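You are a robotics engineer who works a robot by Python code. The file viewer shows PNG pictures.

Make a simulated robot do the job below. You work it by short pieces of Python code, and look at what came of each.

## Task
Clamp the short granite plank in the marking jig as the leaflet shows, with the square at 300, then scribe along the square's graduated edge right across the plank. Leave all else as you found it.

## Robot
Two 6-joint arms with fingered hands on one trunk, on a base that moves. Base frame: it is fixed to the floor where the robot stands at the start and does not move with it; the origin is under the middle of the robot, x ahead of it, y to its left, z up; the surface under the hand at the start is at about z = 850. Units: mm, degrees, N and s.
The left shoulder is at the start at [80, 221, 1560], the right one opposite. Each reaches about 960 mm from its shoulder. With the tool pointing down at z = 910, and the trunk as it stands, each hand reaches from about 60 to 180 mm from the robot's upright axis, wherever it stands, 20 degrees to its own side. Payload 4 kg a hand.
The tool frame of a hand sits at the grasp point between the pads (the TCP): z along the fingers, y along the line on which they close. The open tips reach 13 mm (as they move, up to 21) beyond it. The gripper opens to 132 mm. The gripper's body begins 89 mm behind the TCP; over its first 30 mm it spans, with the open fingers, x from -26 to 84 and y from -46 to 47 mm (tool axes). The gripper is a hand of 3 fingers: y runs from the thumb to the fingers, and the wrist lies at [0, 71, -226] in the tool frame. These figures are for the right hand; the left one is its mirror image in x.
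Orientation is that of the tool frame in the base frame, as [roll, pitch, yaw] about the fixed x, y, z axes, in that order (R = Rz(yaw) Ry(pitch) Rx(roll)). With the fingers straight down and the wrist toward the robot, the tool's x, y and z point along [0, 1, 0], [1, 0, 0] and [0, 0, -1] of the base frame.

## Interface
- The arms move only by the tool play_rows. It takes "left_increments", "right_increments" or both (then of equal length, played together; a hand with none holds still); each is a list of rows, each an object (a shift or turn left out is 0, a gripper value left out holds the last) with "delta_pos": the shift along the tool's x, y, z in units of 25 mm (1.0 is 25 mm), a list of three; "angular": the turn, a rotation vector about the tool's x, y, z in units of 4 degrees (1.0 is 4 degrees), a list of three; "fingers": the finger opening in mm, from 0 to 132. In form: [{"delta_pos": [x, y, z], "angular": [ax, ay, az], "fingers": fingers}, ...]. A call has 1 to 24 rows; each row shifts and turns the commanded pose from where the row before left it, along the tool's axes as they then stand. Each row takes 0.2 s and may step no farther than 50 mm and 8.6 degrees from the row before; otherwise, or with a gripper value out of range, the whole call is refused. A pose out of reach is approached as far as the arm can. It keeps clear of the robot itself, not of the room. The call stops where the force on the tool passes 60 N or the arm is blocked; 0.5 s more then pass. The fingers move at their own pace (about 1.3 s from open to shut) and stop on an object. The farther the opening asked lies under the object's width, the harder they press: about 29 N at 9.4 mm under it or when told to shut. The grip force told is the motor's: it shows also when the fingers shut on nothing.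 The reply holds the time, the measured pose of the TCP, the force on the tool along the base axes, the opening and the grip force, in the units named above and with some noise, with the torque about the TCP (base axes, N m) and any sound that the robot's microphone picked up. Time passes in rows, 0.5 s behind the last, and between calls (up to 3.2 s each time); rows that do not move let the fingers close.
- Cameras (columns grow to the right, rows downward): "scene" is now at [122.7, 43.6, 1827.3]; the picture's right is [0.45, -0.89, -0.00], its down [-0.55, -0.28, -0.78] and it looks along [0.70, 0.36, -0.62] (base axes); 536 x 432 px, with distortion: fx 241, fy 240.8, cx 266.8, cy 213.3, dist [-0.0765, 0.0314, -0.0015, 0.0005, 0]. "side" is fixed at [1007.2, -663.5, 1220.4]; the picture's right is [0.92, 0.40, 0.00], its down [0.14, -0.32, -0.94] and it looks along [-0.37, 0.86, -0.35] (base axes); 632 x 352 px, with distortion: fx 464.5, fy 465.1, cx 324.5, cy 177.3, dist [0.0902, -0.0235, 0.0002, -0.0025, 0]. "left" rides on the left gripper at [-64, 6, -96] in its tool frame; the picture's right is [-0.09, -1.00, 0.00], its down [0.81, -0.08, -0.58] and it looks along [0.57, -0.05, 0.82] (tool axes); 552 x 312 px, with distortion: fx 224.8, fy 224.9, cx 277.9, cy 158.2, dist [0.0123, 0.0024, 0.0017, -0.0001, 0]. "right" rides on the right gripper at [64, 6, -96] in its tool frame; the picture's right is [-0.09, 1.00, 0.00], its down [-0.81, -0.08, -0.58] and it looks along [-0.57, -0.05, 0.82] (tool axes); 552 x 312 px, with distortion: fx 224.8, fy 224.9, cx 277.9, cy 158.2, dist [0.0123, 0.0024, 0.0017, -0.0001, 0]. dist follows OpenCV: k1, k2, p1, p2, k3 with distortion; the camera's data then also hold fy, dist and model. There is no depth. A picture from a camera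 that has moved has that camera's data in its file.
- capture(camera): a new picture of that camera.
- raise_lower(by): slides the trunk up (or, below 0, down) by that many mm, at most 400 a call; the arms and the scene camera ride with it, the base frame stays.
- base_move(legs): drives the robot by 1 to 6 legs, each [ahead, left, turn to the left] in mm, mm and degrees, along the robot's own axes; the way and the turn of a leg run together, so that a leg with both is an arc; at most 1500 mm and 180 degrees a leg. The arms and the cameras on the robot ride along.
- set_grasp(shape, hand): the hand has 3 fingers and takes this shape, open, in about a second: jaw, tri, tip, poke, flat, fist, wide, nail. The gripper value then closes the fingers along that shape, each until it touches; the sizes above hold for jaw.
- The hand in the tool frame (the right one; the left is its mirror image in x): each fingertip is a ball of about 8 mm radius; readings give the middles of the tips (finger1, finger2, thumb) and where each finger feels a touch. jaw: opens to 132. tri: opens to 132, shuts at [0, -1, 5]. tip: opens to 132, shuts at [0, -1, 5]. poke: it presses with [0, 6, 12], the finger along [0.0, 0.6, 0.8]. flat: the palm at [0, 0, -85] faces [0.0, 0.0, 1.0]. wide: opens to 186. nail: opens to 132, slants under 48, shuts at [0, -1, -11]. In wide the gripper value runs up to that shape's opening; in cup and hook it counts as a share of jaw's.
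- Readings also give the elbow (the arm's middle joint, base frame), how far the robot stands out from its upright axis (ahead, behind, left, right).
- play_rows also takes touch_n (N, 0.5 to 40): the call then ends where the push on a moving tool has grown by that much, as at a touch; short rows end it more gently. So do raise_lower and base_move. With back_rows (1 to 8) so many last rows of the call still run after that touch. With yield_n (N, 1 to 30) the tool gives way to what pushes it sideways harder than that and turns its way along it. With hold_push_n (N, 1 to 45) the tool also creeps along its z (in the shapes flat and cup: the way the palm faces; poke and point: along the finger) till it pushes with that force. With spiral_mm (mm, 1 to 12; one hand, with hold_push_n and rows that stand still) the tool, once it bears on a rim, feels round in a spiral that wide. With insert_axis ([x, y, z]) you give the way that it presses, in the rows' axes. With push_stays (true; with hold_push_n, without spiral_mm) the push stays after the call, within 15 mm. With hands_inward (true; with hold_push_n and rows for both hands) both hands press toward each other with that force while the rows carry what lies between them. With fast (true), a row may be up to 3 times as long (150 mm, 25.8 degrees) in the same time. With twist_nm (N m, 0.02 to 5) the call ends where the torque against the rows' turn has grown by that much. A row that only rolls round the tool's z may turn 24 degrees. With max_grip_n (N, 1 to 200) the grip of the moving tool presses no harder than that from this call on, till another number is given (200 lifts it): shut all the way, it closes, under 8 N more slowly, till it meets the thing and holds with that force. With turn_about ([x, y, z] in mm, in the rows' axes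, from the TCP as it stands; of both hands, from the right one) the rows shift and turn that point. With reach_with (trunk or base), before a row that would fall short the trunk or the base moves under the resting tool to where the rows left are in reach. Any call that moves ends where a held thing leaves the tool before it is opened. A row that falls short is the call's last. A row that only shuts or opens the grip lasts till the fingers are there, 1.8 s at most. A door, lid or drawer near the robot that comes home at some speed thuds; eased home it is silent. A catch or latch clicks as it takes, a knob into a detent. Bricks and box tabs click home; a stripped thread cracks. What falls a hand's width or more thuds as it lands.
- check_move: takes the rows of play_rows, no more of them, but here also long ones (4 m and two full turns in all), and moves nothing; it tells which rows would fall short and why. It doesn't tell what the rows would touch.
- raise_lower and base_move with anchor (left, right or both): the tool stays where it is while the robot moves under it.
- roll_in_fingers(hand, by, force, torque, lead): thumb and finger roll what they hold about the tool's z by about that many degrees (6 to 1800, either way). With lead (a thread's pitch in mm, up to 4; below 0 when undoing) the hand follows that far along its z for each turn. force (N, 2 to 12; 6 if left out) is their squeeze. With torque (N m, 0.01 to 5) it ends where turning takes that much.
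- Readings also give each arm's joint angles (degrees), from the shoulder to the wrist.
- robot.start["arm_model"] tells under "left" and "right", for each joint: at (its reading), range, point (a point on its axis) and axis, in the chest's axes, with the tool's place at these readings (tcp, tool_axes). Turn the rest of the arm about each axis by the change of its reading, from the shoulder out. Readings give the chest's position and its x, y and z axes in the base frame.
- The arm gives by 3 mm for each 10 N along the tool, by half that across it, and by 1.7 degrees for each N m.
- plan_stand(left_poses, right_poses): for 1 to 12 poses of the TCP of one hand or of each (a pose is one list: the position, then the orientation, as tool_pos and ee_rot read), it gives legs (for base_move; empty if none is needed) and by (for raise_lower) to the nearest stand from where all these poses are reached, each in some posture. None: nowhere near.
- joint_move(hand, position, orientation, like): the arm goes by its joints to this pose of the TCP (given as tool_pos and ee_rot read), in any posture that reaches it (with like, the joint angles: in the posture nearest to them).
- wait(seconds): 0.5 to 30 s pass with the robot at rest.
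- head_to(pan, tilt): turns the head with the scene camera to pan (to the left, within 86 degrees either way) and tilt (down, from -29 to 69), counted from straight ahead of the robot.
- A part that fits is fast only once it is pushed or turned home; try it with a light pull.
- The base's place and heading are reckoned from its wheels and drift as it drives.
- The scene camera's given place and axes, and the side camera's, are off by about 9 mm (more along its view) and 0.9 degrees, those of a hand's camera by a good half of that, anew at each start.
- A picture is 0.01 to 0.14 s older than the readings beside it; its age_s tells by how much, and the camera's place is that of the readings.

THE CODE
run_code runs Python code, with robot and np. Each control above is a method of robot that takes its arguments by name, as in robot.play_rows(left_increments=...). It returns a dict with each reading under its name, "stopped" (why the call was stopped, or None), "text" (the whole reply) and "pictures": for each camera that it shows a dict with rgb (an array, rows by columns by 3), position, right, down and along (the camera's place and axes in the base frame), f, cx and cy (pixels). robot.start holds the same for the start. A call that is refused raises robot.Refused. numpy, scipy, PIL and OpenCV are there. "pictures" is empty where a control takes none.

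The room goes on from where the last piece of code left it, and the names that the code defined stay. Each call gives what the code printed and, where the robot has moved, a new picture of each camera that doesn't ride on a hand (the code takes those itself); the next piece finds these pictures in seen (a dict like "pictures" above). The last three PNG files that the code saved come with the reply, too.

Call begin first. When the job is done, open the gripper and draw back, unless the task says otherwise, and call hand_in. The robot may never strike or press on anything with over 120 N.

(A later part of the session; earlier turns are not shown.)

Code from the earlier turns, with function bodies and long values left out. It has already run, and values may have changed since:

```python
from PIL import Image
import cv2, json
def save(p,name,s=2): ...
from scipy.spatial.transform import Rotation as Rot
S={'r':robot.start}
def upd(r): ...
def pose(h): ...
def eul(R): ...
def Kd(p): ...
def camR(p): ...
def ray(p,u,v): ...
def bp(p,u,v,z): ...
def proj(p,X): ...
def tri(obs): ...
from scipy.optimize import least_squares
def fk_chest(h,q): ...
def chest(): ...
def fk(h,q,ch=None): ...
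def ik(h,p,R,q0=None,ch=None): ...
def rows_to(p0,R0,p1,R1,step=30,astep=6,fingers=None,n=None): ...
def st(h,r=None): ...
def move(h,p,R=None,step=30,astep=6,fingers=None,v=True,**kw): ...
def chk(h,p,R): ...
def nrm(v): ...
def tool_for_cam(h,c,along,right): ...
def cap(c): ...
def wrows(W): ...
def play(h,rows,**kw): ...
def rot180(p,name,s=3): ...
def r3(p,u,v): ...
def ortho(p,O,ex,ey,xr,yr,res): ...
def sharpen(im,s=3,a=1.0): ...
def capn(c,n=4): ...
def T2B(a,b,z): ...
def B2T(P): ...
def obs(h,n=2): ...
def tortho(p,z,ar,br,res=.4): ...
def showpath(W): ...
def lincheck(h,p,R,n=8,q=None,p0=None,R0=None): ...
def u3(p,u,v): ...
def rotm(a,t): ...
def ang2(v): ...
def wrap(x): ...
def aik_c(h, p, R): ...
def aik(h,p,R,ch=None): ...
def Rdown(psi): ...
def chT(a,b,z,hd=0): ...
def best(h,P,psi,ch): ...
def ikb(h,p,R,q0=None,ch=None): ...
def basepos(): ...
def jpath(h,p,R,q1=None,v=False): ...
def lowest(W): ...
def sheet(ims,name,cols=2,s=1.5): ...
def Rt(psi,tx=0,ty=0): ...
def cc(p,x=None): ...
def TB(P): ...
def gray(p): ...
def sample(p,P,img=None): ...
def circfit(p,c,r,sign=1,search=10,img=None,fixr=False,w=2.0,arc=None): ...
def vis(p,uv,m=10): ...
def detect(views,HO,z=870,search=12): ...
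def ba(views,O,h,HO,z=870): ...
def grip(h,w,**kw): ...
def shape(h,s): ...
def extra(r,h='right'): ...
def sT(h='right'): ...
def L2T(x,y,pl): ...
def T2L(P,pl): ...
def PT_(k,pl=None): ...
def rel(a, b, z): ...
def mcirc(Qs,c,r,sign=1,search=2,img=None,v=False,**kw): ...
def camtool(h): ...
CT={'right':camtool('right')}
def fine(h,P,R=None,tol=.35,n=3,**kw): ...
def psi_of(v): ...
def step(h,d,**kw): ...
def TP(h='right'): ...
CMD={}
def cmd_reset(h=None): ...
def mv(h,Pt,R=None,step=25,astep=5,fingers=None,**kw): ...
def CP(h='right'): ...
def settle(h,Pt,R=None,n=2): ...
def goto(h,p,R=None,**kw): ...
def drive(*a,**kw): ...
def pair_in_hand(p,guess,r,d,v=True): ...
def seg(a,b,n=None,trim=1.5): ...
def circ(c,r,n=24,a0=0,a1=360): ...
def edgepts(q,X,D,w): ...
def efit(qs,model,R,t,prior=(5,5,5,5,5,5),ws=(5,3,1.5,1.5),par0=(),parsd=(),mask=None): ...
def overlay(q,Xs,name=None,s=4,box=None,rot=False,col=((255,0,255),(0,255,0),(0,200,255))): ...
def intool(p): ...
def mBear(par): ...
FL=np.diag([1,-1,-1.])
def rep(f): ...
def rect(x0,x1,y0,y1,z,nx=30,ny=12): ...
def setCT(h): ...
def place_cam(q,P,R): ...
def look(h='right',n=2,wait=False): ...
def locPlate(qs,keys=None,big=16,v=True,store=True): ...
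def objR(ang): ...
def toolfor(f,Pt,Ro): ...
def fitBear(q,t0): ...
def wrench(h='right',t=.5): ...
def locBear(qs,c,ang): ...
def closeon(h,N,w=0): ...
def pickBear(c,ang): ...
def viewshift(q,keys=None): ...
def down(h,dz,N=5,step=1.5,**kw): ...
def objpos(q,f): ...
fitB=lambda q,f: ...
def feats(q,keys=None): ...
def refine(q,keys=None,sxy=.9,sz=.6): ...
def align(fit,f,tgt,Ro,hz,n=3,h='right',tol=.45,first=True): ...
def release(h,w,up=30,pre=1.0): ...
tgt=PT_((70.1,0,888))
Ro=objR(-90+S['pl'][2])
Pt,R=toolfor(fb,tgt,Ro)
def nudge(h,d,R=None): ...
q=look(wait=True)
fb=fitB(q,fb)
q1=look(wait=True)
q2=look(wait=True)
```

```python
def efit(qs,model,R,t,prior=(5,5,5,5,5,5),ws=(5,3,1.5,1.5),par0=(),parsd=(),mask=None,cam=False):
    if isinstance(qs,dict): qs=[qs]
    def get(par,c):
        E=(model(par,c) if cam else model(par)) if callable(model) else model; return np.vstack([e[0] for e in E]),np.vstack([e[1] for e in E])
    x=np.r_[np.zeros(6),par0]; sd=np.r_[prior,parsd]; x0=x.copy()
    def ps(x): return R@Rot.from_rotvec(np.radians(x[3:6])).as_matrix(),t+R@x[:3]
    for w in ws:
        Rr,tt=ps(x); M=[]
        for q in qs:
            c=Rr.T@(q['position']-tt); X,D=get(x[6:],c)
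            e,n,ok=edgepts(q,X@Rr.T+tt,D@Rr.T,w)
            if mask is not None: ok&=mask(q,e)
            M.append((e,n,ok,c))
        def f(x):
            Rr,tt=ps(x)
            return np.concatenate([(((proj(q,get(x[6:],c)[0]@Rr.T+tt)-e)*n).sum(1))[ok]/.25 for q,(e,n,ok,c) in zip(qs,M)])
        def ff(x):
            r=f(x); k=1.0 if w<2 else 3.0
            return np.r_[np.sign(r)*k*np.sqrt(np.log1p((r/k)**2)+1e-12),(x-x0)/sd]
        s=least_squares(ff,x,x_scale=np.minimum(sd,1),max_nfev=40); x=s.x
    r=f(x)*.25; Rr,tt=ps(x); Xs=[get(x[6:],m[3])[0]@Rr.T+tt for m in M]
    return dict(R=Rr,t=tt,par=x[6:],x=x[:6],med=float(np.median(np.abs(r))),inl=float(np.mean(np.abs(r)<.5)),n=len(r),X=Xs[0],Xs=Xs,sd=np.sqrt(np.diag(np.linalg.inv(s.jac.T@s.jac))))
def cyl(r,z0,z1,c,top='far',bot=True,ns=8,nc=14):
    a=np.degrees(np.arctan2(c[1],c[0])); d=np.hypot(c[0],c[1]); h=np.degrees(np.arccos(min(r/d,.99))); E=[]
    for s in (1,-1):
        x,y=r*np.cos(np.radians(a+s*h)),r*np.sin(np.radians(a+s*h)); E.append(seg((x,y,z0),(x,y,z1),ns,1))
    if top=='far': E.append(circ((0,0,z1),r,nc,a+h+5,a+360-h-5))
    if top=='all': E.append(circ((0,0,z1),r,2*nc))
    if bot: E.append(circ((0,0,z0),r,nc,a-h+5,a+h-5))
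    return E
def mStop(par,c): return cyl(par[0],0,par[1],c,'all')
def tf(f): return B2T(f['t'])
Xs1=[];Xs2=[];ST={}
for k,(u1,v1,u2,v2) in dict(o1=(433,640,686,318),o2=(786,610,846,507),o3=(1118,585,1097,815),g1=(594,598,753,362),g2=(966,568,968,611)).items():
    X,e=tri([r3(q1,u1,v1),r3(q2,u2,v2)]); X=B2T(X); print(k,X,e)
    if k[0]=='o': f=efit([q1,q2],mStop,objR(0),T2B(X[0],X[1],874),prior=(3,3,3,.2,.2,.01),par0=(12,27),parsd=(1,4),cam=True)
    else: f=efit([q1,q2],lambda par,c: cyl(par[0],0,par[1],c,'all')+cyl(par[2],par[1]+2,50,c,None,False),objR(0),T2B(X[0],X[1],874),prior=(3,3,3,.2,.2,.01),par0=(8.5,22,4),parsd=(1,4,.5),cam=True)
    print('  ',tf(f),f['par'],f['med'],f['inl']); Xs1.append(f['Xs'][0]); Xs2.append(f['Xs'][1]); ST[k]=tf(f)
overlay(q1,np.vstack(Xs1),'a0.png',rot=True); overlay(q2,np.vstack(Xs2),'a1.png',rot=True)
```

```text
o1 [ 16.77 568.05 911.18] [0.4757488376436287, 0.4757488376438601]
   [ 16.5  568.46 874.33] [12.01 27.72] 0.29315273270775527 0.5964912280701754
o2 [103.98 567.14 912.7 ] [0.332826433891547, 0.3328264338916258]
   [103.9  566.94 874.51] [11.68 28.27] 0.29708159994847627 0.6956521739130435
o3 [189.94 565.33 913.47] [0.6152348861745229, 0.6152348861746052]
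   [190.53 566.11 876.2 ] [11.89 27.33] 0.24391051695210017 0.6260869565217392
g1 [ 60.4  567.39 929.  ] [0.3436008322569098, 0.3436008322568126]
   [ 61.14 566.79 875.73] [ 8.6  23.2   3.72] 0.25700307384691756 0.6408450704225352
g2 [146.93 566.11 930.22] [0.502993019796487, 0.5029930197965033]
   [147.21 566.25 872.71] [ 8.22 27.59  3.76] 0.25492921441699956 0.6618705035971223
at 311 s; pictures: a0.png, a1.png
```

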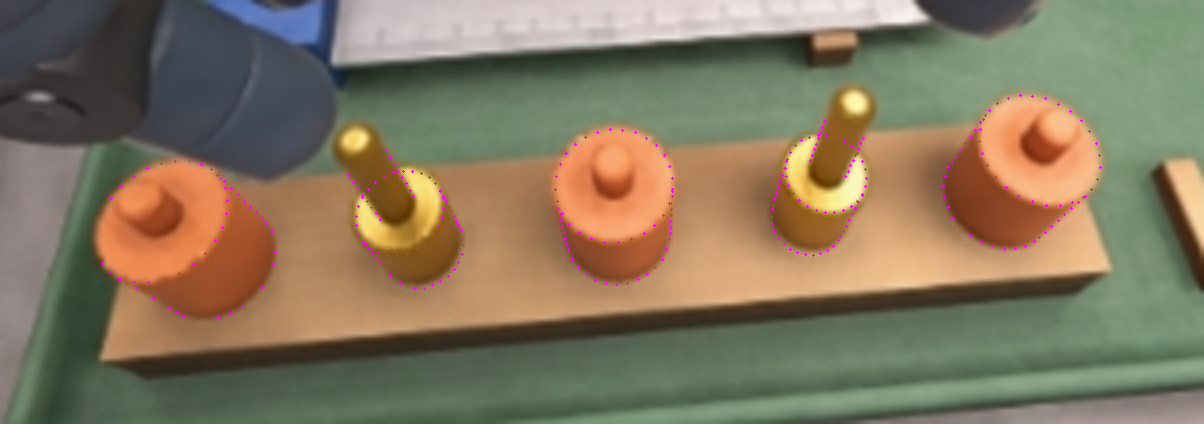

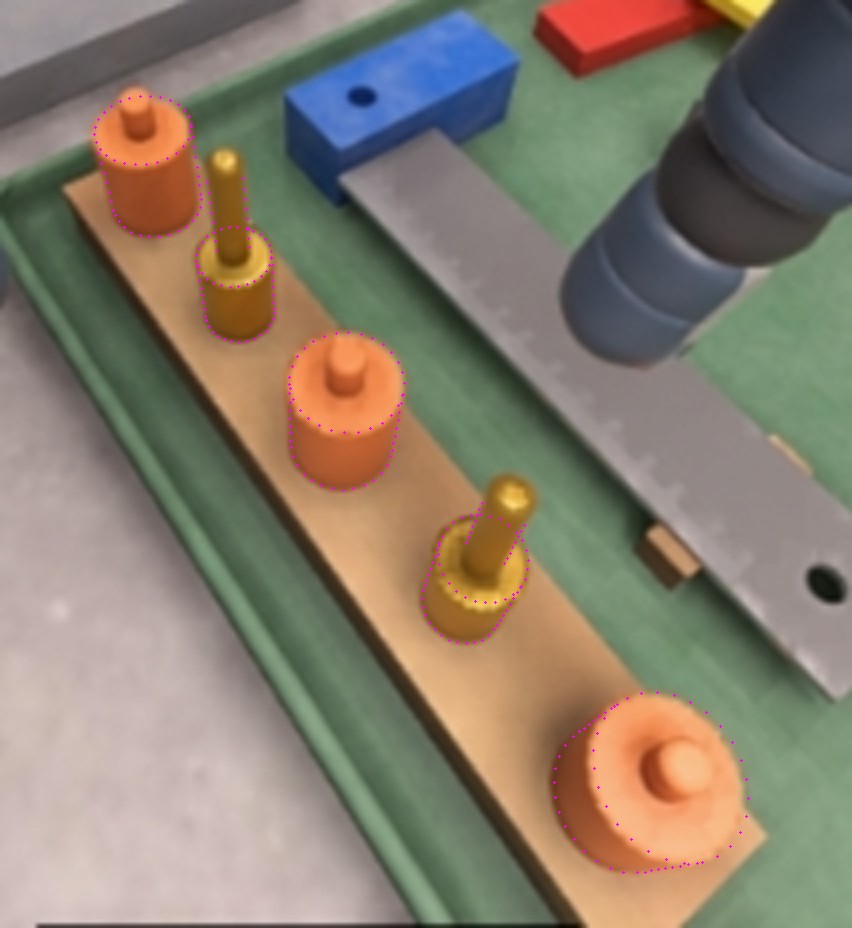

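```python
def locCyl(q,model,c,par,parsd):
    f=efit(q,model,objR(0),T2B(*c),prior=(4,4,.3,.1,.1,.01),ws=(8,5,3,1.5,1.5),par0=par,parsd=parsd,cam=True); print('cyl',tf(f),f['par'],round(f['med'],2),round(f['inl'],2)); return f
def fitStop(q,f):
    return efit(intool(q),mStop,f['R'],f['t'],prior=(3,3,1,4,4,.01),par0=(11.85,28),parsd=(.15,.2),cam=True)
def pickStop(c,psi=150):
    R=Rdown(psi); grip('right',42)
    mv('right',(c[0],c[1],960),R); q=look(wait=True); c=tf(locCyl(q,mStop,(c[0],c[1],874.3),(11.85,28),(.15,.2)))
    mv('right',(c[0],c[1],925),R); q=look(wait=True); c=tf(locCyl(q,mStop,(c[0],c[1],874.3),(11.85,28),(.15,.2)))
    P=c+B2T(R[:,1])*2.0   # the two fingers stop nearer than the thumb
    mv('right',(P[0],P[1],910),R); r=mv('right',(P[0],P[1],893.5),step=3,touch_n=4); print(sT())
    if r['stopped']: raise Exception('touch')
    closeon('right',15); print(S['r']['right_fingertips'])
    q=look(); f=dict(R=FL.copy(),t=q['tR'].T@(T2B(*c)-q['tp'])); f=fitStop(q,f); rep(f)
    r=down('right',-26,N=6,step=2); print(sT())
    if r['stopped']: raise Exception('stuck')
    down('right',-40,N=0,step=10); q=look(); f=fitStop(q,f); rep(f); return f,q
fs,q=pickStop(ST['o3']); overlay(intool(q),fs['X'],'a0.png',s=5,box=(200,70,370,220),rot=True)
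```

```text
cyl [189.64 566.06 874.3 ] [11.92 27.94] 0.13 0.86
cyl [190.76 565.57 874.21] [11.87 27.79] 0.23 0.84
right T[188.52 562.84 892.5 ] psi 150.2 tilt [-0.1  -0.17] F[-0.2   0.37  0.  ] M[ 0.03 -0.02  0.02] w 40.8 gf 0.0 stop None []
right T[188.57 563.03 892.4 ] psi 150.2 tilt [-0.05 -0.09] F[-0.08 -0.14  0.  ] M[-0.03 -0.    0.03] w 14.5 gf 10.9 stop None ['right_touch: [[7.2, 6.1, 4.3], [-8.5, 7.4, 5.4], [-0.5, -12.6, 4.4]]']
[[11.5, 9.6, 5.7], [-11.8, 10.9, 5.7], [-0.4, -20.0, 4.1]]
t [-1.33 -2.72 17.35] rpy [ 2.31 -1.15 -0.02] par [11.99 28.06] med 0.21 inl 0.87 n 52 sd [0.4  0.09 0.64 0.2  0.29 0.01]
right T[188.52 564.61 920.3 ] psi 150.2 tilt [-0.05 -0.09] F[ 0.04 -0.22 -0.5 ] M[-0.04 -0.01  0.02] w 14.5 gf 10.1 stop None ['right_touch: [[6.7, 6.9, 5.0], [-8.3, 6.6, 4.5], [0.0, -15.0, 3.9]]']
t [-1.52 -3.16 17.12] rpy [ 1.24 -1.29 -0.03] par [11.97 27.94] med 0.19 inl 0.75 n 51 sd [0.42 0.09 0.65 0.21 0.28 0.01]
at 325 s; pictures: scene, side, a0.png
```

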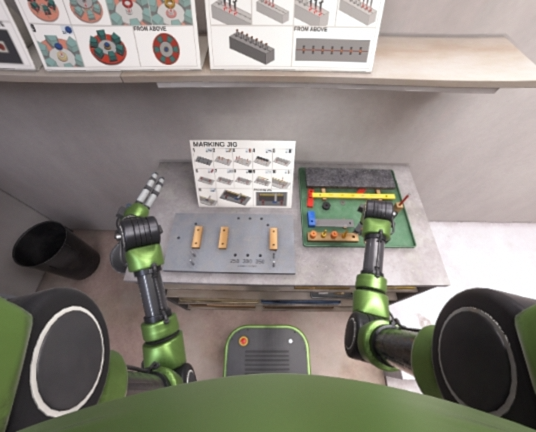

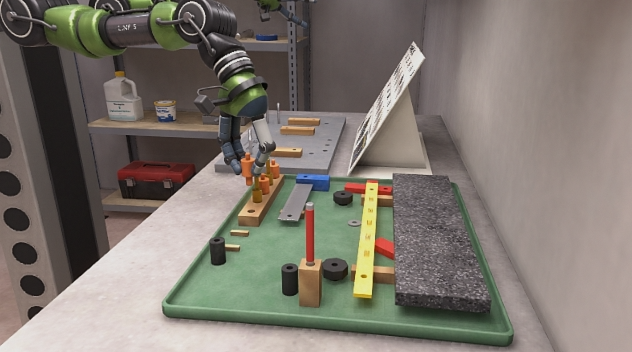

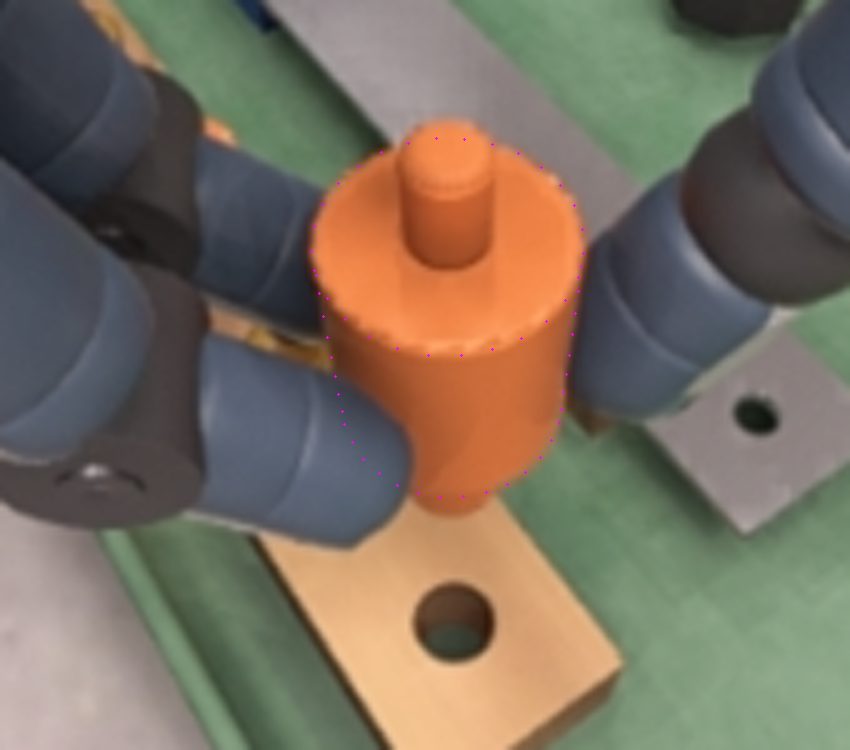

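```python
def mStop2(par,c):
    a=np.degrees(np.arctan2(c[1],c[0]))
    return cyl(par[0],0,par[1],c,'all')+cyl(par[2],par[1],par[1]+8,c,None,True,ns=6,nc=10)
def fitStop(q,f):
    return efit(intool(q),mStop2,f['R'],f['t'],prior=(3,3,.7,4,4,.01),par0=(11.95,28,4),parsd=(.1,.1,.2),cam=True,ws=(4,2,1.5,1.5))
fs=fitStop(q,fs); rep(fs)
mv('right',(CP()[0],570,1000)); goto('right',rel(320,550,1000),Rdown(100)); drive(-480,40)
goto('right',T2B(-240,500,1010),Rt(90,0,10)); q1=look(wait=True)
goto('right',T2B(-170,510,1000),Rt(90,0,10)); q2=look(wait=True)
locPlate([q1,q2]); fs=fitStop(q2,fs); rep(fs)
tgt=PT_('hBR'); Ro=objR(-90); Pt,R=toolfor(fs,tgt,Ro)
goto('right',T2B(Pt[0],Pt[1],975),R); mv('right',Pt+[0,0,45],R)
fs,q=align(fitStop,fs,tgt,Ro,24); overlay(q,[fs['X']@q['tR'].T+q['tp'],circ(T2B(*tgt),6)[0]],'a0.png',s=5,box=(170,50,400,220),rot=True)
```

```text
t [-1.49 -3.14 17.14] rpy [ 1.13 -1.1  -0.02] par [11.99 27.98  3.97] med 0.15 inl 0.69 n 72 sd [0.31 0.08 0.46 0.16 0.26 0.01]
base [-488.7   35.3   -0.4] None []
 view 0 ['hBL', 'hBR', 'b250', 'b300', 'b350', 'f250', 'f300', 'f350', 'sR', 'qR'] mean [-0.14 -0.03] sd [0.2  0.26]
 view 1 ['hBR', 'b350', 'f250', 'f300', 'f350', 'sR', 'qR'] mean [0.17 0.02] sd [0.07 0.19]
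plate [-530.9   555.87   -0.38] change [3.41 1.02 0.13]
t [ 0.14 -2.71 16.98] rpy [-0.05  2.72  0.01] par [11.96 28.02  3.93] med 0.24 inl 0.72 n 72 sd [0.31 0.09 0.46 0.18 0.32 0.01]
  err [ 1.74 -0.64 24.41] ang [ 1.99 -0.65  0.18] corr [ 0.69  0.43 -0.12 -0.01 -0.01 -0.02] ['b250']
  err [-0.21  2.07 23.37] ang [ 0.04 -0.19  0.18] corr [-0.06 -0.02  0.02  0.    0.    0.  ] ['b250']
  err [ 0.08 -0.46 22.64] ang [-0.02 -0.1   0.2 ] corr [ 0.54 -0.01 -0.23 -0.02 -0.   -0.  ] ['b250']
at 339 s; pictures: scene, side, a0.png
```

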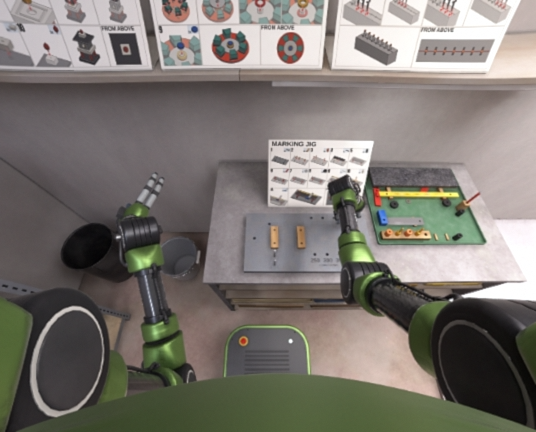

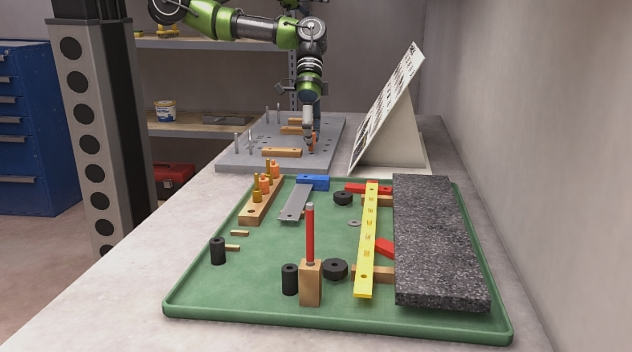

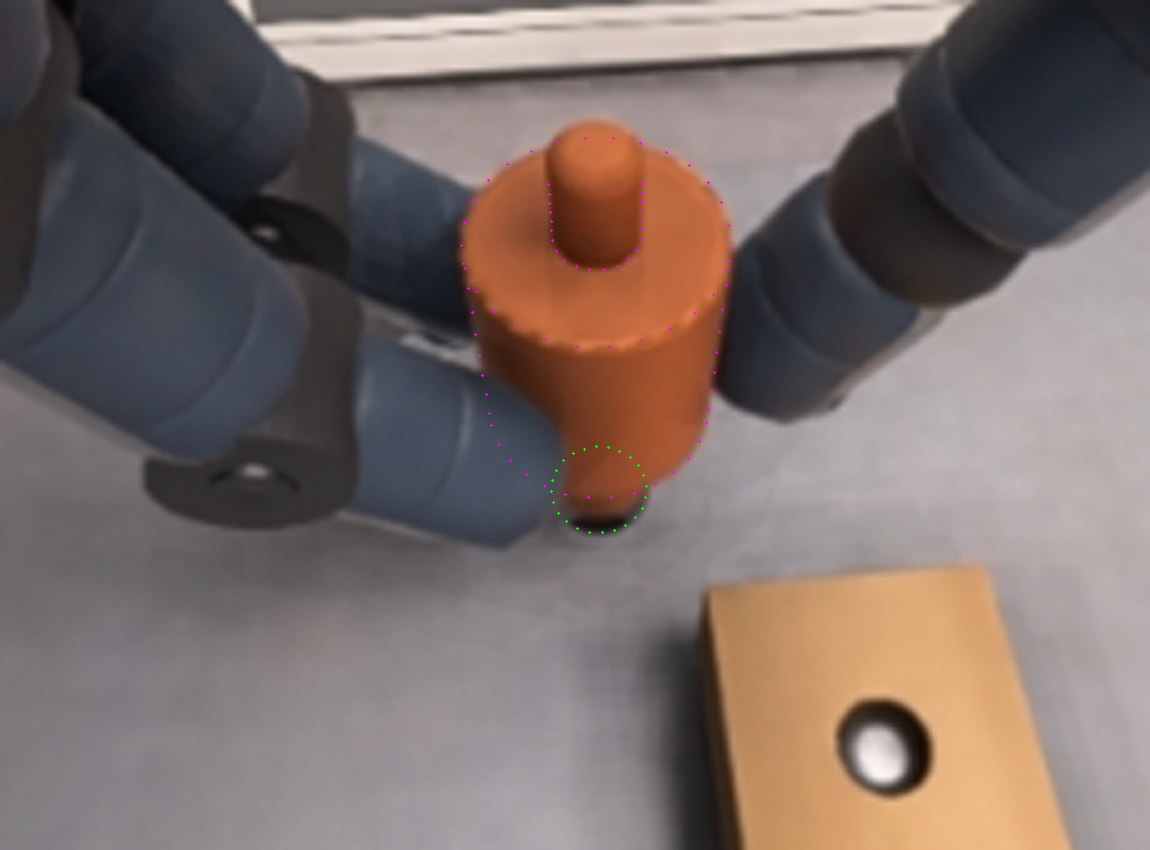

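```python
print(sT()); rep(fs)
def fitStop(q,f):
    e=Rot.from_matrix(f['R']@FL).as_euler('xyz',degrees=True); R0=Rot.from_euler('xyz',[e[0],0,0],degrees=True).as_matrix()@FL
    return efit(intool(q),mStop2,R0,f['t'],prior=(3,3,.5,3,.15,.01),par0=(11.95,28,4),parsd=(.1,.1,.2),cam=True,ws=(4,2,1.5,1.5))
fs=fitStop(q,fs); rep(fs)
fs,q=align(fitStop,fs,tgt,Ro,22); rep(fs); print(sT())
r=down('right',24,N=4); print(sT())
q=look(wait=True); fs=fitStop(q,fs); rep(fs); print(objpos(refine(q)[0],fs)-tgt); rot180(q,'a0.png',2)
```

```text
right T[-174.05  619.75  912.8 ] psi 90.2 tilt [-0.6  0.8] F[ 0.1  -0.03 -0.3 ] M[-0.03 -0.    0.01] w 13.5 gf 10.2 stop None ['right_touch: [[7.0, 5.1, 5.4], [-7.5, 7.2, 4.4], [-0.4, -15.1, 4.2]]']
t [-1.66 -2.87 17.9 ] rpy [0.67 0.81 0.  ] par [12.02 27.96  3.96] med 0.16 inl 0.81 n 70 sd [0.31 0.08 0.45 0.17 0.29 0.01]
t [-1.73 -2.9  17.81] rpy [0.75 0.01 0.  ] par [12.03 27.98  3.92] med 0.21 inl 0.80 n 70 sd [0.27 0.08 0.37 0.16 0.13 0.01]
  err [ 0.96  0.34 21.52] ang [-0.26 -0.23 -0.28] corr [ 0.27 -0.15 -0.16 -0.01  0.    0.  ] ['b250']
  err [-0.83  1.79 19.86] ang [-0.19 -0.2  -0.28] corr [ 0.48  0.28 -0.11 -0.01 -0.   -0.02] ['b250']
  err [ 1.14 -0.4  20.5 ] ang [-0.23 -0.16 -0.24] corr [ 0.03 -0.83 -0.26 -0.02  0.01  0.03] ['b250']
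t [-1.62 -2.89 17.71] rpy [ 0.72 -0.01 -0.  ] par [12.   27.97  3.94] med 0.22 inl 0.75 n 71 sd [0.25 0.08 0.36 0.15 0.13 0.01]
right T[-172.09  618.97  910.1 ] psi 89.7 tilt [-0.6 -0.2] F[ 0.59  0.24 -1.4 ] M[-0.03  0.03  0.  ] w 13.5 gf 10.1 stop None ['right_touch: [[7.2, 6.0, 4.5], [-8.0, 6.9, 4.9], [-1.1, -15.3, 4.0]]']
right T[-174.8   620.39  887.6 ] psi 89.7 tilt [-0.5 -0.2] F[2.75 0.12 0.3 ] M[-0.01 -0.03  0.  ] w 14.6 gf 14.7 stop stopped in row 16 (right hand): the force on the tool changed by as much as was asked; the commanded pose now lies on the row's line, as far along as the tool got ['right_touch: [[7.0, 5.5, 4.3], [-8.6, 6.6, 5.4], [-0.5, -13.6, 4.9]]', "stopped in row 16 (right hand): the force on the tool changed by as much as was asked; the commanded pose now lies on the row's line, as far along as the tool got"]
t [-2.01 -3.04 17.67] rpy [ 2.06 -0.03 -0.  ] par [12.06 27.96  4.01] med 0.24 inl 0.80 n 71 sd [0.25 0.09 0.35 0.17 0.13 0.01]
[-0.97  1.33 -2.03]
at 345 s; pictures: scene, side, a0.png
```

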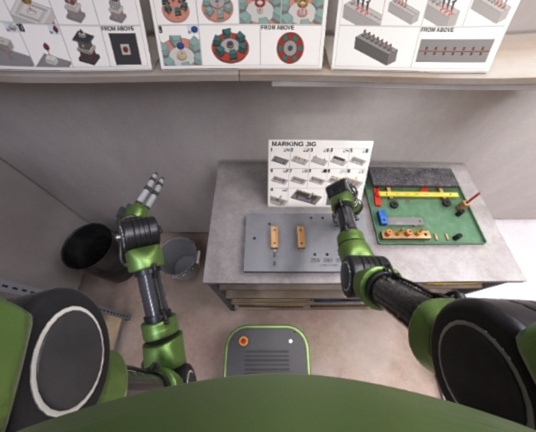

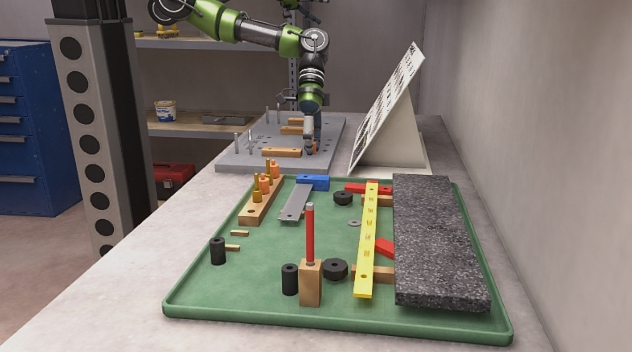

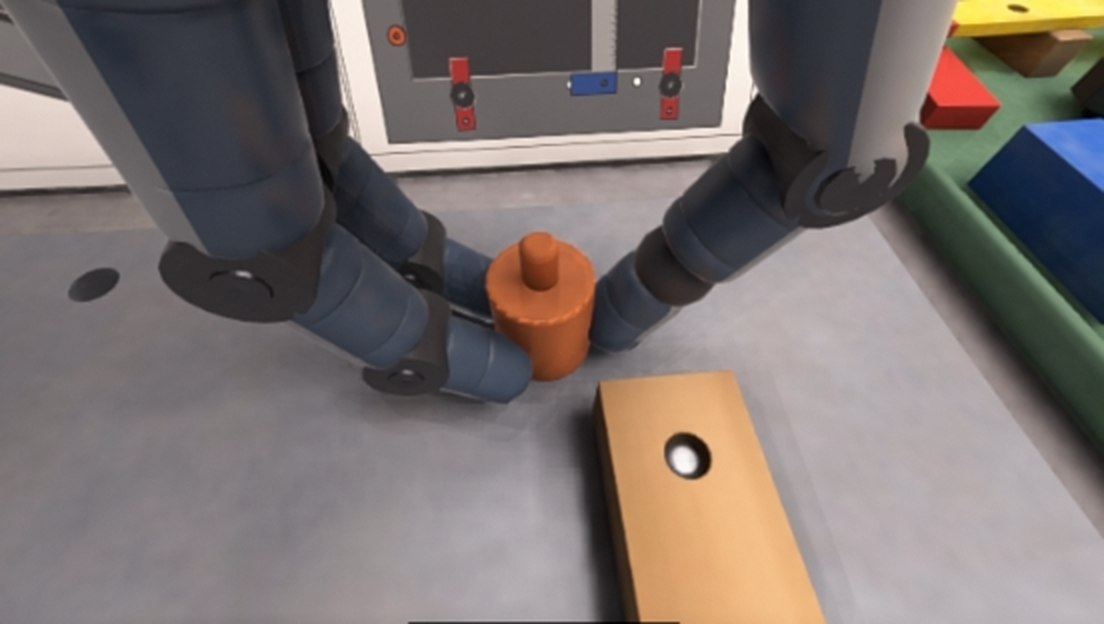

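```python
def align(fit,f,tgt,Ro,hz,n=3,h='right',first=True,keys=None):
    if first: Pt,R=toolfor(f,tgt,Ro); mv(h,Pt+[0,0,hz],R)
    k=0
    for i in range(n):
        q0=look(h); f=fit(q0,f); q,ks=refine(q0,keys)
        Pt,R=toolfor(f,tgt,Ro)
        e=objpos(q,f)-tgt; ea=B2T(np.degrees(Rot.from_matrix(q['tR']@f['R']@Ro.T).as_rotvec()))
        print('  err',e,'ang',ea,ks)
        d=(Pt+[0,0,hz]-B2T(q['tp'])); k+=1
        if np.linalg.norm(d)>3.5: k=1
        c=CMD[h][0]+T2B(*d/k); R1=R@q['tR'].T@pose(h)[1]
        if np.abs(ea).max()<.35: R1=pose(h)[1]
        play(h,rows_to(CMD[h][0],pose(h)[1],c,R1)); CMD[h][0]=c
    return f,q
release('right',40,up=45,pre=0); q=look(wait=True); q,ks=refine(q); print(ks)
f=efit(q,mStop2,objR(0),T2B(*tgt),prior=(3,3,3,2,2,.01),par0=(11.95,28,4),parsd=(.05,.1,.2),cam=True); print(tf(f)-tgt,f['x'],f['med'])
S['free'].remove('hBR')
mv('right',(CP()[0],570,1000),Rdown(90)); drive(-200,40)
goto('right',T2B(ST['o2'][0],560,985),Rdown(150))
fs,q=pickStop(ST['o2']); overlay(intool(q),fs['X'],'a0.png',s=5,box=(200,70,370,220),rot=True)
```

```text
['b250', 'b350']
[-0.4   0.43 -1.01] [-0.4   0.43 -1.01  0.58 -0.01  0.  ] 0.1388973460932376
base [-199.4   41.    -0.6] None []
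cyl [105.13 569.3  874.29] [11.91 27.93] 0.19 0.83
cyl [105.71 568.18 874.22] [11.96 27.75] 0.16 0.88
right T[104.2  563.72 893.7 ] psi 150.0 tilt [-0.14 -0.04] F[ 0.03 -0.95  0.2 ] M[-0.03 -0.    0.02] w 40.8 gf 0.1 stop None []
right T[103.89 563.39 893.4 ] psi 150.0 tilt [-0.27 -0.07] F[-0.7  -0.03  0.03] M[0.04 0.02 0.02] w 16.2 gf 10.2 stop None ['right_touch: [[6.7, 4.8, 4.9], [-7.9, 4.9, 6.2], [0.1, -16.2, 3.9]]']
[[11.9, 9.0, 5.3], [-12.1, 8.4, 5.0], [-0.2, -21.0, 2.9]]
t [-0.84 -4.33 18.67] rpy [2.48 0.07 0.  ] par [12.07 28.04  3.98] med 0.18 inl 0.82 n 73 sd [0.24 0.07 0.36 0.15 0.12 0.01]
right T[105.55 565.82 918.4 ] psi 150.0 tilt [-0.14 -0.04] F[0.11 0.38 0.2 ] M[0. 0. 0.] w 16.2 gf 10.7 stop None ['right_touch: [[7.9, 5.0, 4.6], [-7.5, 5.2, 5.4], [-0.3, -16.6, 3.9]]']
t [-0.89 -4.65 18.53] rpy [ 2.08 -0.06 -0.  ] par [12.04 27.98  4.  ] med 0.23 inl 0.75 n 72 sd [0.27 0.07 0.37 0.14 0.13 0.01]
at 368 s; pictures: scene, side, a0.png
```

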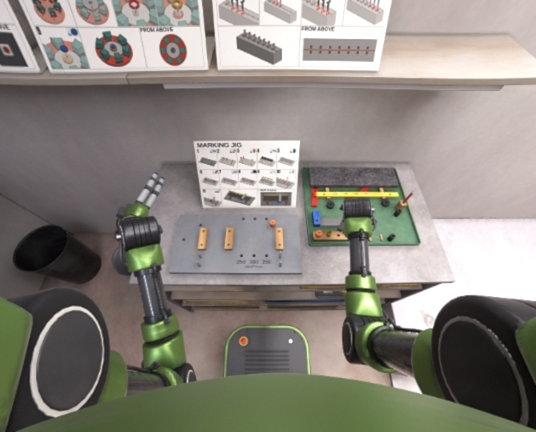

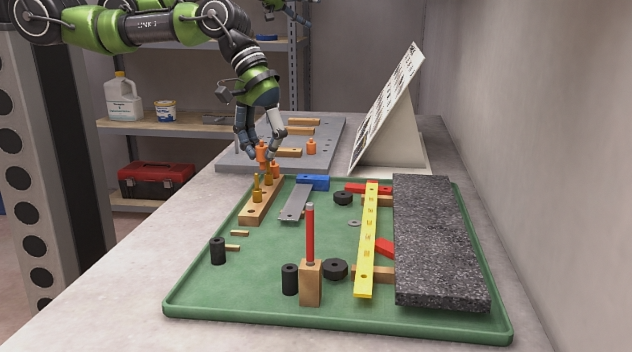

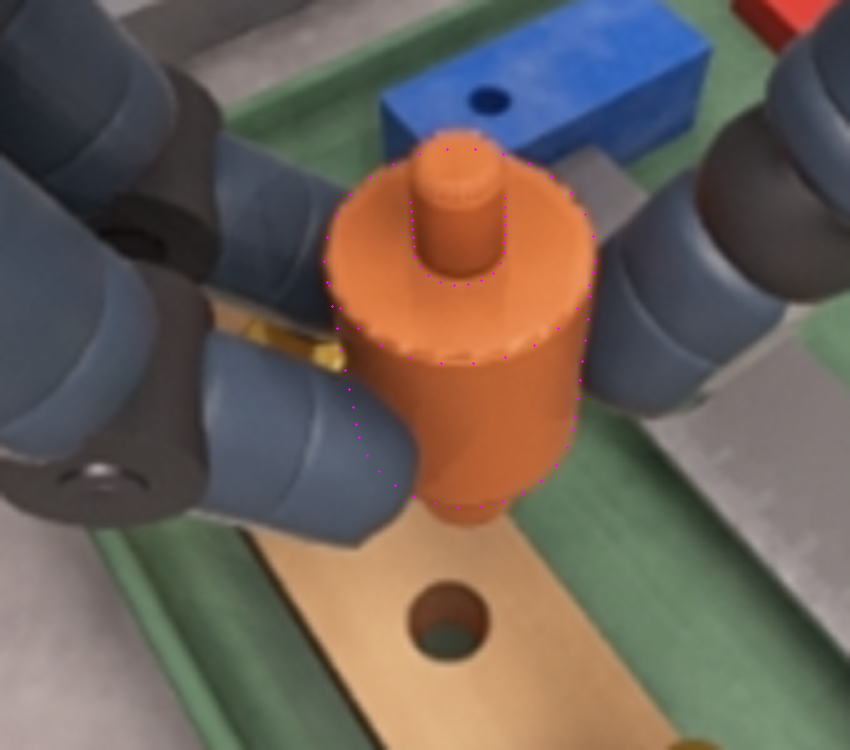

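```python
def fitStop(q,f):
    e=Rot.from_matrix(f['R']@FL).as_euler('xyz',degrees=True); R0=Rot.from_euler('xyz',[e[0],0,0],degrees=True).as_matrix()@FL
    t=f['t'].copy(); c=CT['right']['position']; t=c+(t-c)*(c[0]+.2)/(c[0]-t[0])
    return efit(intool(q),mStop2,R0,t,prior=(.12,3,2,3,.15,.01),par0=(12,28,4),parsd=(.1,.3,.2),cam=True,ws=(4,2,1.5,1.5))
def toPlate(a0,views,ty=10):
    mv('right',(CP()[0],570,1000)); goto('right',rel(320,550,1000),Rdown(100)); drive(a0,40); qs=[]
    for a,b in views: goto('right',T2B(a,b,1005),Rt(90,0,ty)); qs.append(look(wait=True))
    locPlate(qs); return qs[-1]
def putStop(key,fs,psi=90):
    tgt=PT_(key); Ro=objR(psi-180); Pt,R=toolfor(fs,tgt,Ro)
    goto('right',T2B(Pt[0],Pt[1],975),R); mv('right',Pt+[0,0,45],R)
    fs,q=align(fitStop,fs,tgt,Ro,23); rep(fs)
    r=down('right',25,N=4); print(sT())
    q=look(wait=True); fs=fitStop(q,fs); rep(fs); e=objpos(refine(q)[0],fs)-tgt; print(e); rot180(q,'a0.png',2); return fs,e,tgt
q=toPlate(-740,[(-380,500),(-480,510)]); fs=fitStop(q,fs); rep(fs)
fs,e,tgt=putStop('hBL',fs)
```

```text
base [-719.    47.3   -0.6] None []
 view 0 ['hL', 'b250', 'f250', 'f300', 'f350', 'sL', 'qL'] mean [0.56 0.14] sd [0.23 0.14]
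 view 1 ['hBL', 'b350', 'f250', 'f300', 'f350', 'sL', 'qL'] mean [-0.58 -0.15] sd [0.32 0.18]
plate [-531.04  558.37   -0.37] change [-0.14  2.5   0.01]
t [-0.16 -4.23 18.55] rpy [-0.59 -0.08 -0.  ] par [12.11 27.97  3.97] med 0.25 inl 0.74 n 68 sd [0.12 0.09 0.29 0.19 0.14 0.01]
  err [ 0.45  0.09 22.42] ang [ 0.03 -0.12 -0.09] ['b250']
  err [-0.74 -0.12 23.01] ang [-0.02 -0.26 -0.06] ['b250']
  err [-1.75 -0.12 23.41] ang [ 0.06 -0.19  0.01] ['b250']
t [-0.24 -4.44 18.27] rpy [-0.11 -0.06  0.  ] par [11.96 27.72  3.98] med 0.25 inl 0.79 n 67 sd [0.12 0.07 0.27 0.16 0.14 0.01]
right T[-488.5   624.67  906.1 ] psi 89.9 tilt [ 0.3 -0. ] F[0.75 0.4  1.5 ] M[ 0.04 -0.01 -0.02] w 15.9 gf 12.9 stop stopped in row 9 (right hand): the force on the tool changed by as much as was asked; the commanded pose now lies on the row's line, as far along as the tool got ['right_touch: [[7.5, 4.3, 4.5], [-8.1, 4.2, 4.4], [0.7, -15.9, 3.7]]', "stopped in row 9 (right hand): the force on the tool changed by as much as was asked; the commanded pose now lies on the row's line, as far along as the tool got"]
t [-0.23 -4.29 17.52] rpy [-1.05 -0.04  0.  ] par [12.01 27.65  3.95] med 0.25 inl 0.76 n 66 sd [0.11 0.08 0.24 0.17 0.14 0.01]
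[-3.16 -0.18 16.82]
at 386 s; pictures: scene, side, a0.png
```

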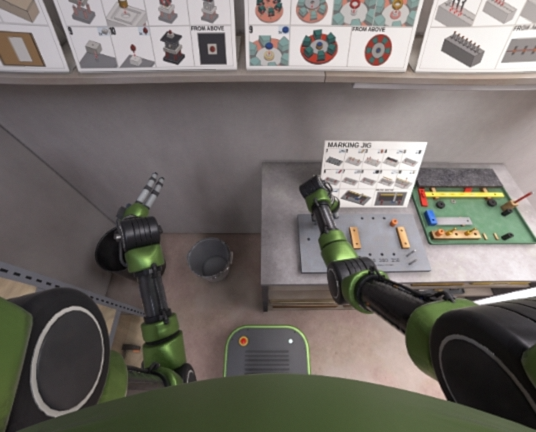

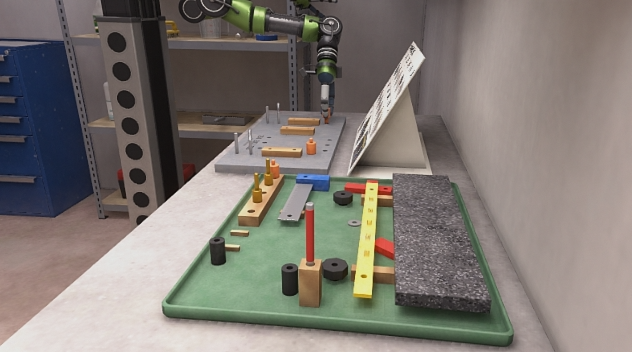

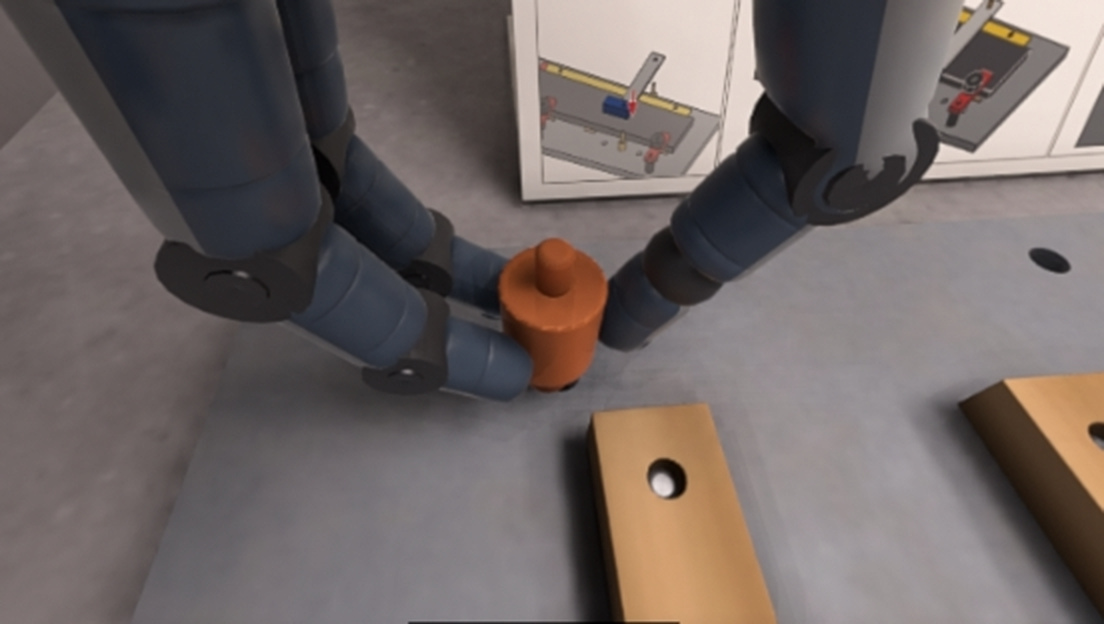

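```python
def retry(fit,f,tgt,zin,h='right',N=4,tries=4,up=2.0,extra=2.0,keys=None):
    """at a rim: lift, correct by the picture, lower again; zin = height error below which it is seated"""
    for i in range(tries):
        q=look(h); f=fit(q,f); q,ks=refine(q,keys); e=objpos(q,f)-tgt; print('  at',e,ks,'F',B2T(S['r'][h+'_force']))
        if e[2]<zin: break
        nudge(h,(-e[0],-e[1],up))
        q=look(h); f=fit(q,f); q,ks=refine(q,keys); e2=objpos(q,f)-tgt; print('  now',e2)
        if np.linalg.norm(e2[:2])>.9: nudge(h,(-e2[0]*.7,-e2[1]*.7,0))
        r=down(h,e2[2]+extra,N=N)
    return f,q,e
fs,q,e=retry(fitStop,fs,tgt,2.0); print(sT()); rep(fs); rot180(q,'a0.png',2)
```

```text
at [-3.16 -0.18 16.84] ['b250'] F [-0.08  0.44  0.7 ]
  now [-0.6  -0.31 18.88]
  at [-1.27 -1.18 15.58] ['b250'] F [0.19 0.99 1.5 ]
  now [ 0.94 -0.48 17.03]
  at [-0.45  1.64 -0.38] [] F [ 0.89 -0.16 -0.5 ]
right T[-485.55  626.19  889.6 ] psi 89.9 tilt [ 0.3 -0. ] F[ 0.89 -0.16 -0.5 ] M[-0.04  0.03  0.03] w 15.4 gf 10.2 stop None ['right_touch: [[8.2, 4.7, 5.0], [-7.3, 4.3, 3.9], [1.4, -16.0, 4.6]]']
t [-0.23 -4.48 17.96] rpy [ 0.47  0.   -0.  ] par [11.98 27.65  4.03] med 0.26 inl 0.75 n 69 sd [0.11 0.08 0.24 0.18 0.14 0.01]
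at 392 s; pictures: scene, side, a0.png
```

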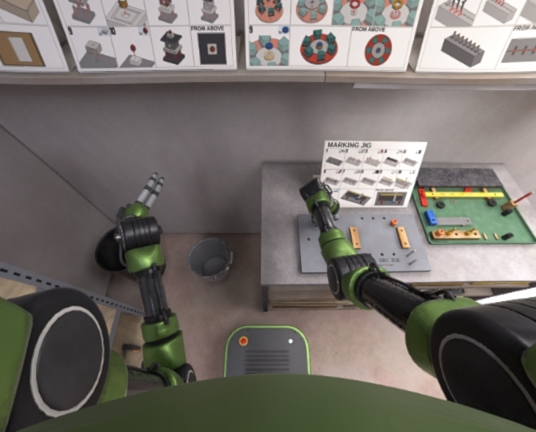

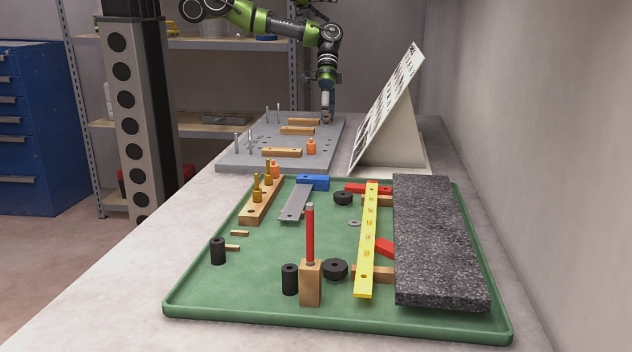

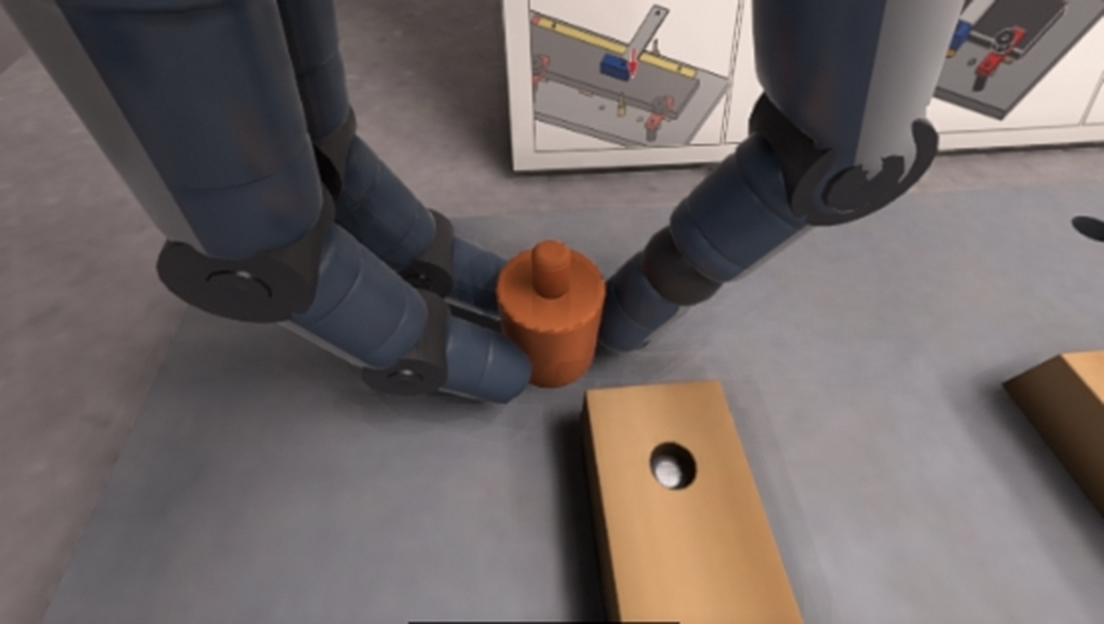

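```python
def checkStop(tgt):
    q=look(wait=True); q,ks=refine(q)
    f=efit(q,mStop2,objR(0),T2B(*tgt),prior=(3,3,3,2,2,.01),par0=(11.95,28,4),parsd=(.05,.1,.2),cam=True); print('stop off by',tf(f)-tgt,f['x'][3:],f['med'],ks)
down('right',2,N=3,step=.7); print(sT())
release('right',40,up=45,pre=0.5); checkStop(tgt); S['free'].remove('hBL')
mv('right',(CP()[0],570,1000),Rdown(90)); drive(-280,40)
goto('right',T2B(ST['o1'][0],560,985),Rdown(140))
fs,q=pickStop(ST['o1'],140); overlay(intool(q),fs['X'],'a0.png',s=5,box=(200,70,370,220),rot=True)
```

```text
right T[-485.64  626.22  889.4 ] psi 89.9 tilt [ 0.3 -0. ] F[-0.02 -0.41  0.  ] M[-0.02  0.03 -0.01] w 15.6 gf 12.8 stop stopped in row 3 (right hand): the force on the tool changed by as much as was asked; the commanded pose now lies on the row's line, as far along as the tool got ['right_touch: [[8.1, 5.1, 4.8], [-7.7, 3.8, 3.9], [1.4, -15.5, 3.9]]', "stopped in row 3 (right hand): the force on the tool changed by as much as was asked; the commanded pose now lies on the row's line, as far along as the tool got"]
stop off by [ 0.38  1.53 -2.  ] [ 0.41 -0.29  0.  ] 0.12831699735684496 ['b250']
base [-260.5   39.5    0.7] None []
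cyl [ 21.27 569.04 874.3 ] [11.97 27.91] 0.22 0.88
cyl [ 19.   568.23 874.29] [12.05 27.81] 0.13 0.84
right T[ 18.62 567.06 893.7 ] psi 140.2 tilt [ 0.01 -0.14] F[-0.35  0.94  0.7 ] M[0.02 0.   0.01] w 41.6 gf 0.1 stop None []
right T[ 18.58 567.28 893.4 ] psi 140.2 tilt [ 0.01 -0.14] F[0.13 0.06 0.21] M[-0.02 -0.03 -0.03] w 15.8 gf 10.0 stop None ['right_touch: [[8.8, 6.7, 5.2], [-6.6, 6.1, 4.5], [0.9, -13.9, 3.6]]']
[[12.5, 11.6, 4.4], [-11.5, 8.9, 5.1], [0.6, -19.8, 3.8]]
t [-0.14 -3.38 20.24] rpy [ 3.05 -0.24 -0.01] par [12.32 27.48  4.21] med 0.14 inl 0.75 n 73 sd [0.11 0.08 0.25 0.17 0.14 0.01]
right T[ 18.11 566.38 919.2 ] psi 140.2 tilt [ 0.01 -0.14] F[-0.39  0.43 -0.8 ] M[ 0.04 -0.01  0.04] w 16.5 gf 10.3 stop None ['right_touch: [[9.0, 7.3, 3.3], [-7.0, 5.2, 5.2], [-0.2, -15.6, 4.2]]']
t [-0.1  -3.7  20.34] rpy [ 2.06 -0.2  -0.01] par [12.38 27.77  4.12] med 0.24 inl 0.71 n 75 sd [0.11 0.07 0.26 0.16 0.14 0.01]
at 418 s; pictures: scene, side, a0.png
```

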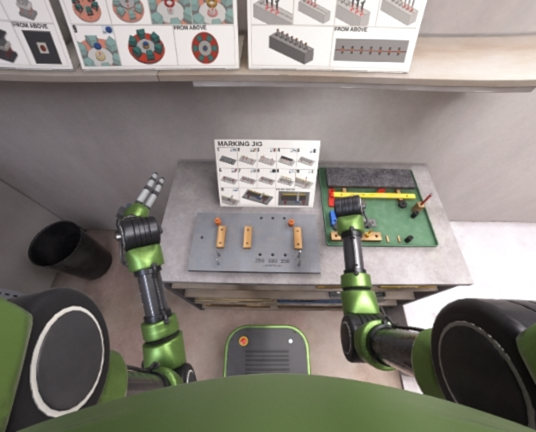

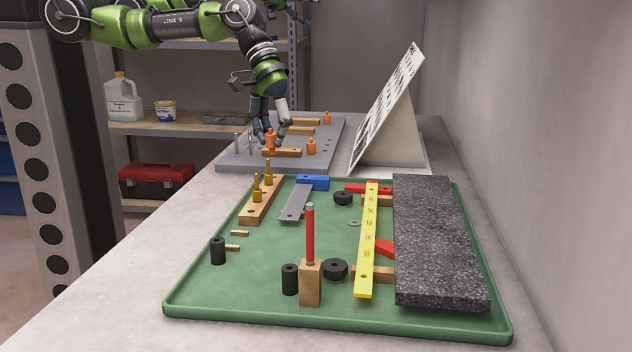

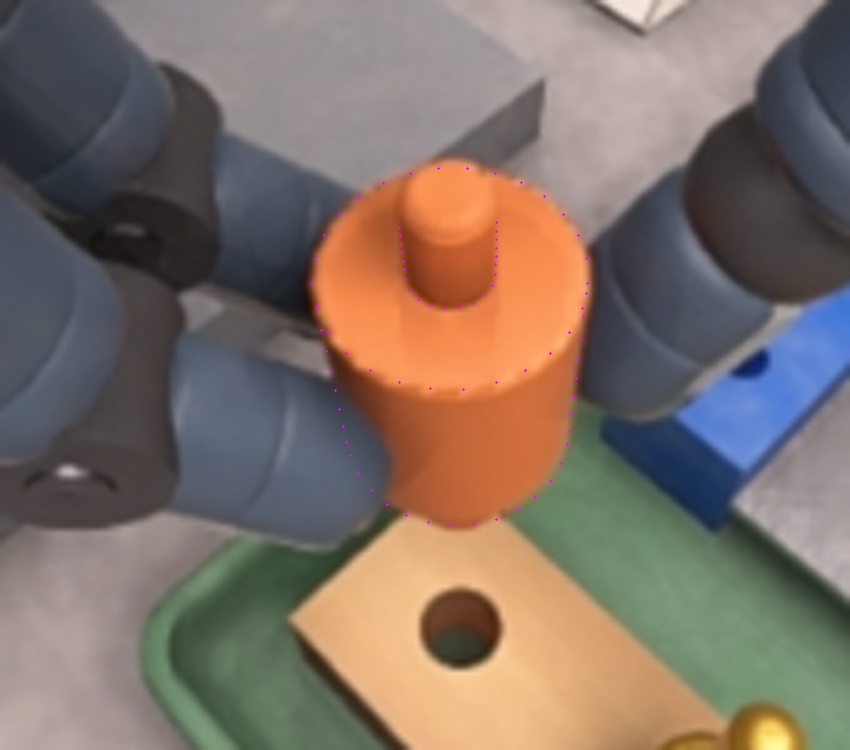

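```python
def fitStopFree(q,f):
    return efit(intool(q),mStop2,f['R'],f['t'],prior=(2,3,2,3,4,.01),par0=(12.02,27.8,4),parsd=(.04,.15,.1),cam=True,ws=(4,2,1.5,1.5))
mv('right',(CP()[0],570,990)); goto('right',T2B(120,520,975),Rdown(90)); q=look(wait=True)
f=dict(fs); f['t']=np.array([2,-3.6,17.]); f=fitStopFree(q,f); rep(f); f=fitStopFree(q,f); rep(f)
sv=capn('side',4); uv=proj(sv,q['tp'])[0].astype(int)
Image.fromarray(cv2.resize(sv['rgb'][uv[1]-30:uv[1]+45,uv[0]-35:uv[0]+35],None,fx=10,fy=10,interpolation=cv2.INTER_CUBIC)).save('a1.png')
print(proj(sv,[q['tp']+[0,0,20],q['tp']-[0,0,35]]))
overlay(intool(q),f['X'],'a0.png',s=5,box=(200,70,370,220),rot=True)
```

```text
t [ 1.77 -3.54 17.38] rpy [ 2.06 -0.27 -0.01] par [12.03 27.76  3.93] med 0.14 inl 0.72 n 75 sd [0.21 0.07 0.34 0.15 0.25 0.01]
t [ 1.76 -3.54 17.41] rpy [ 2.07 -0.25 -0.01] par [12.03 27.76  3.93] med 0.14 inl 0.77 n 75 sd [0.21 0.07 0.34 0.16 0.24 0.01]
[[237.5  136.86]
 [239.47 165.39]]
at 421 s; pictures: scene, side, a1.png, a0.png
```

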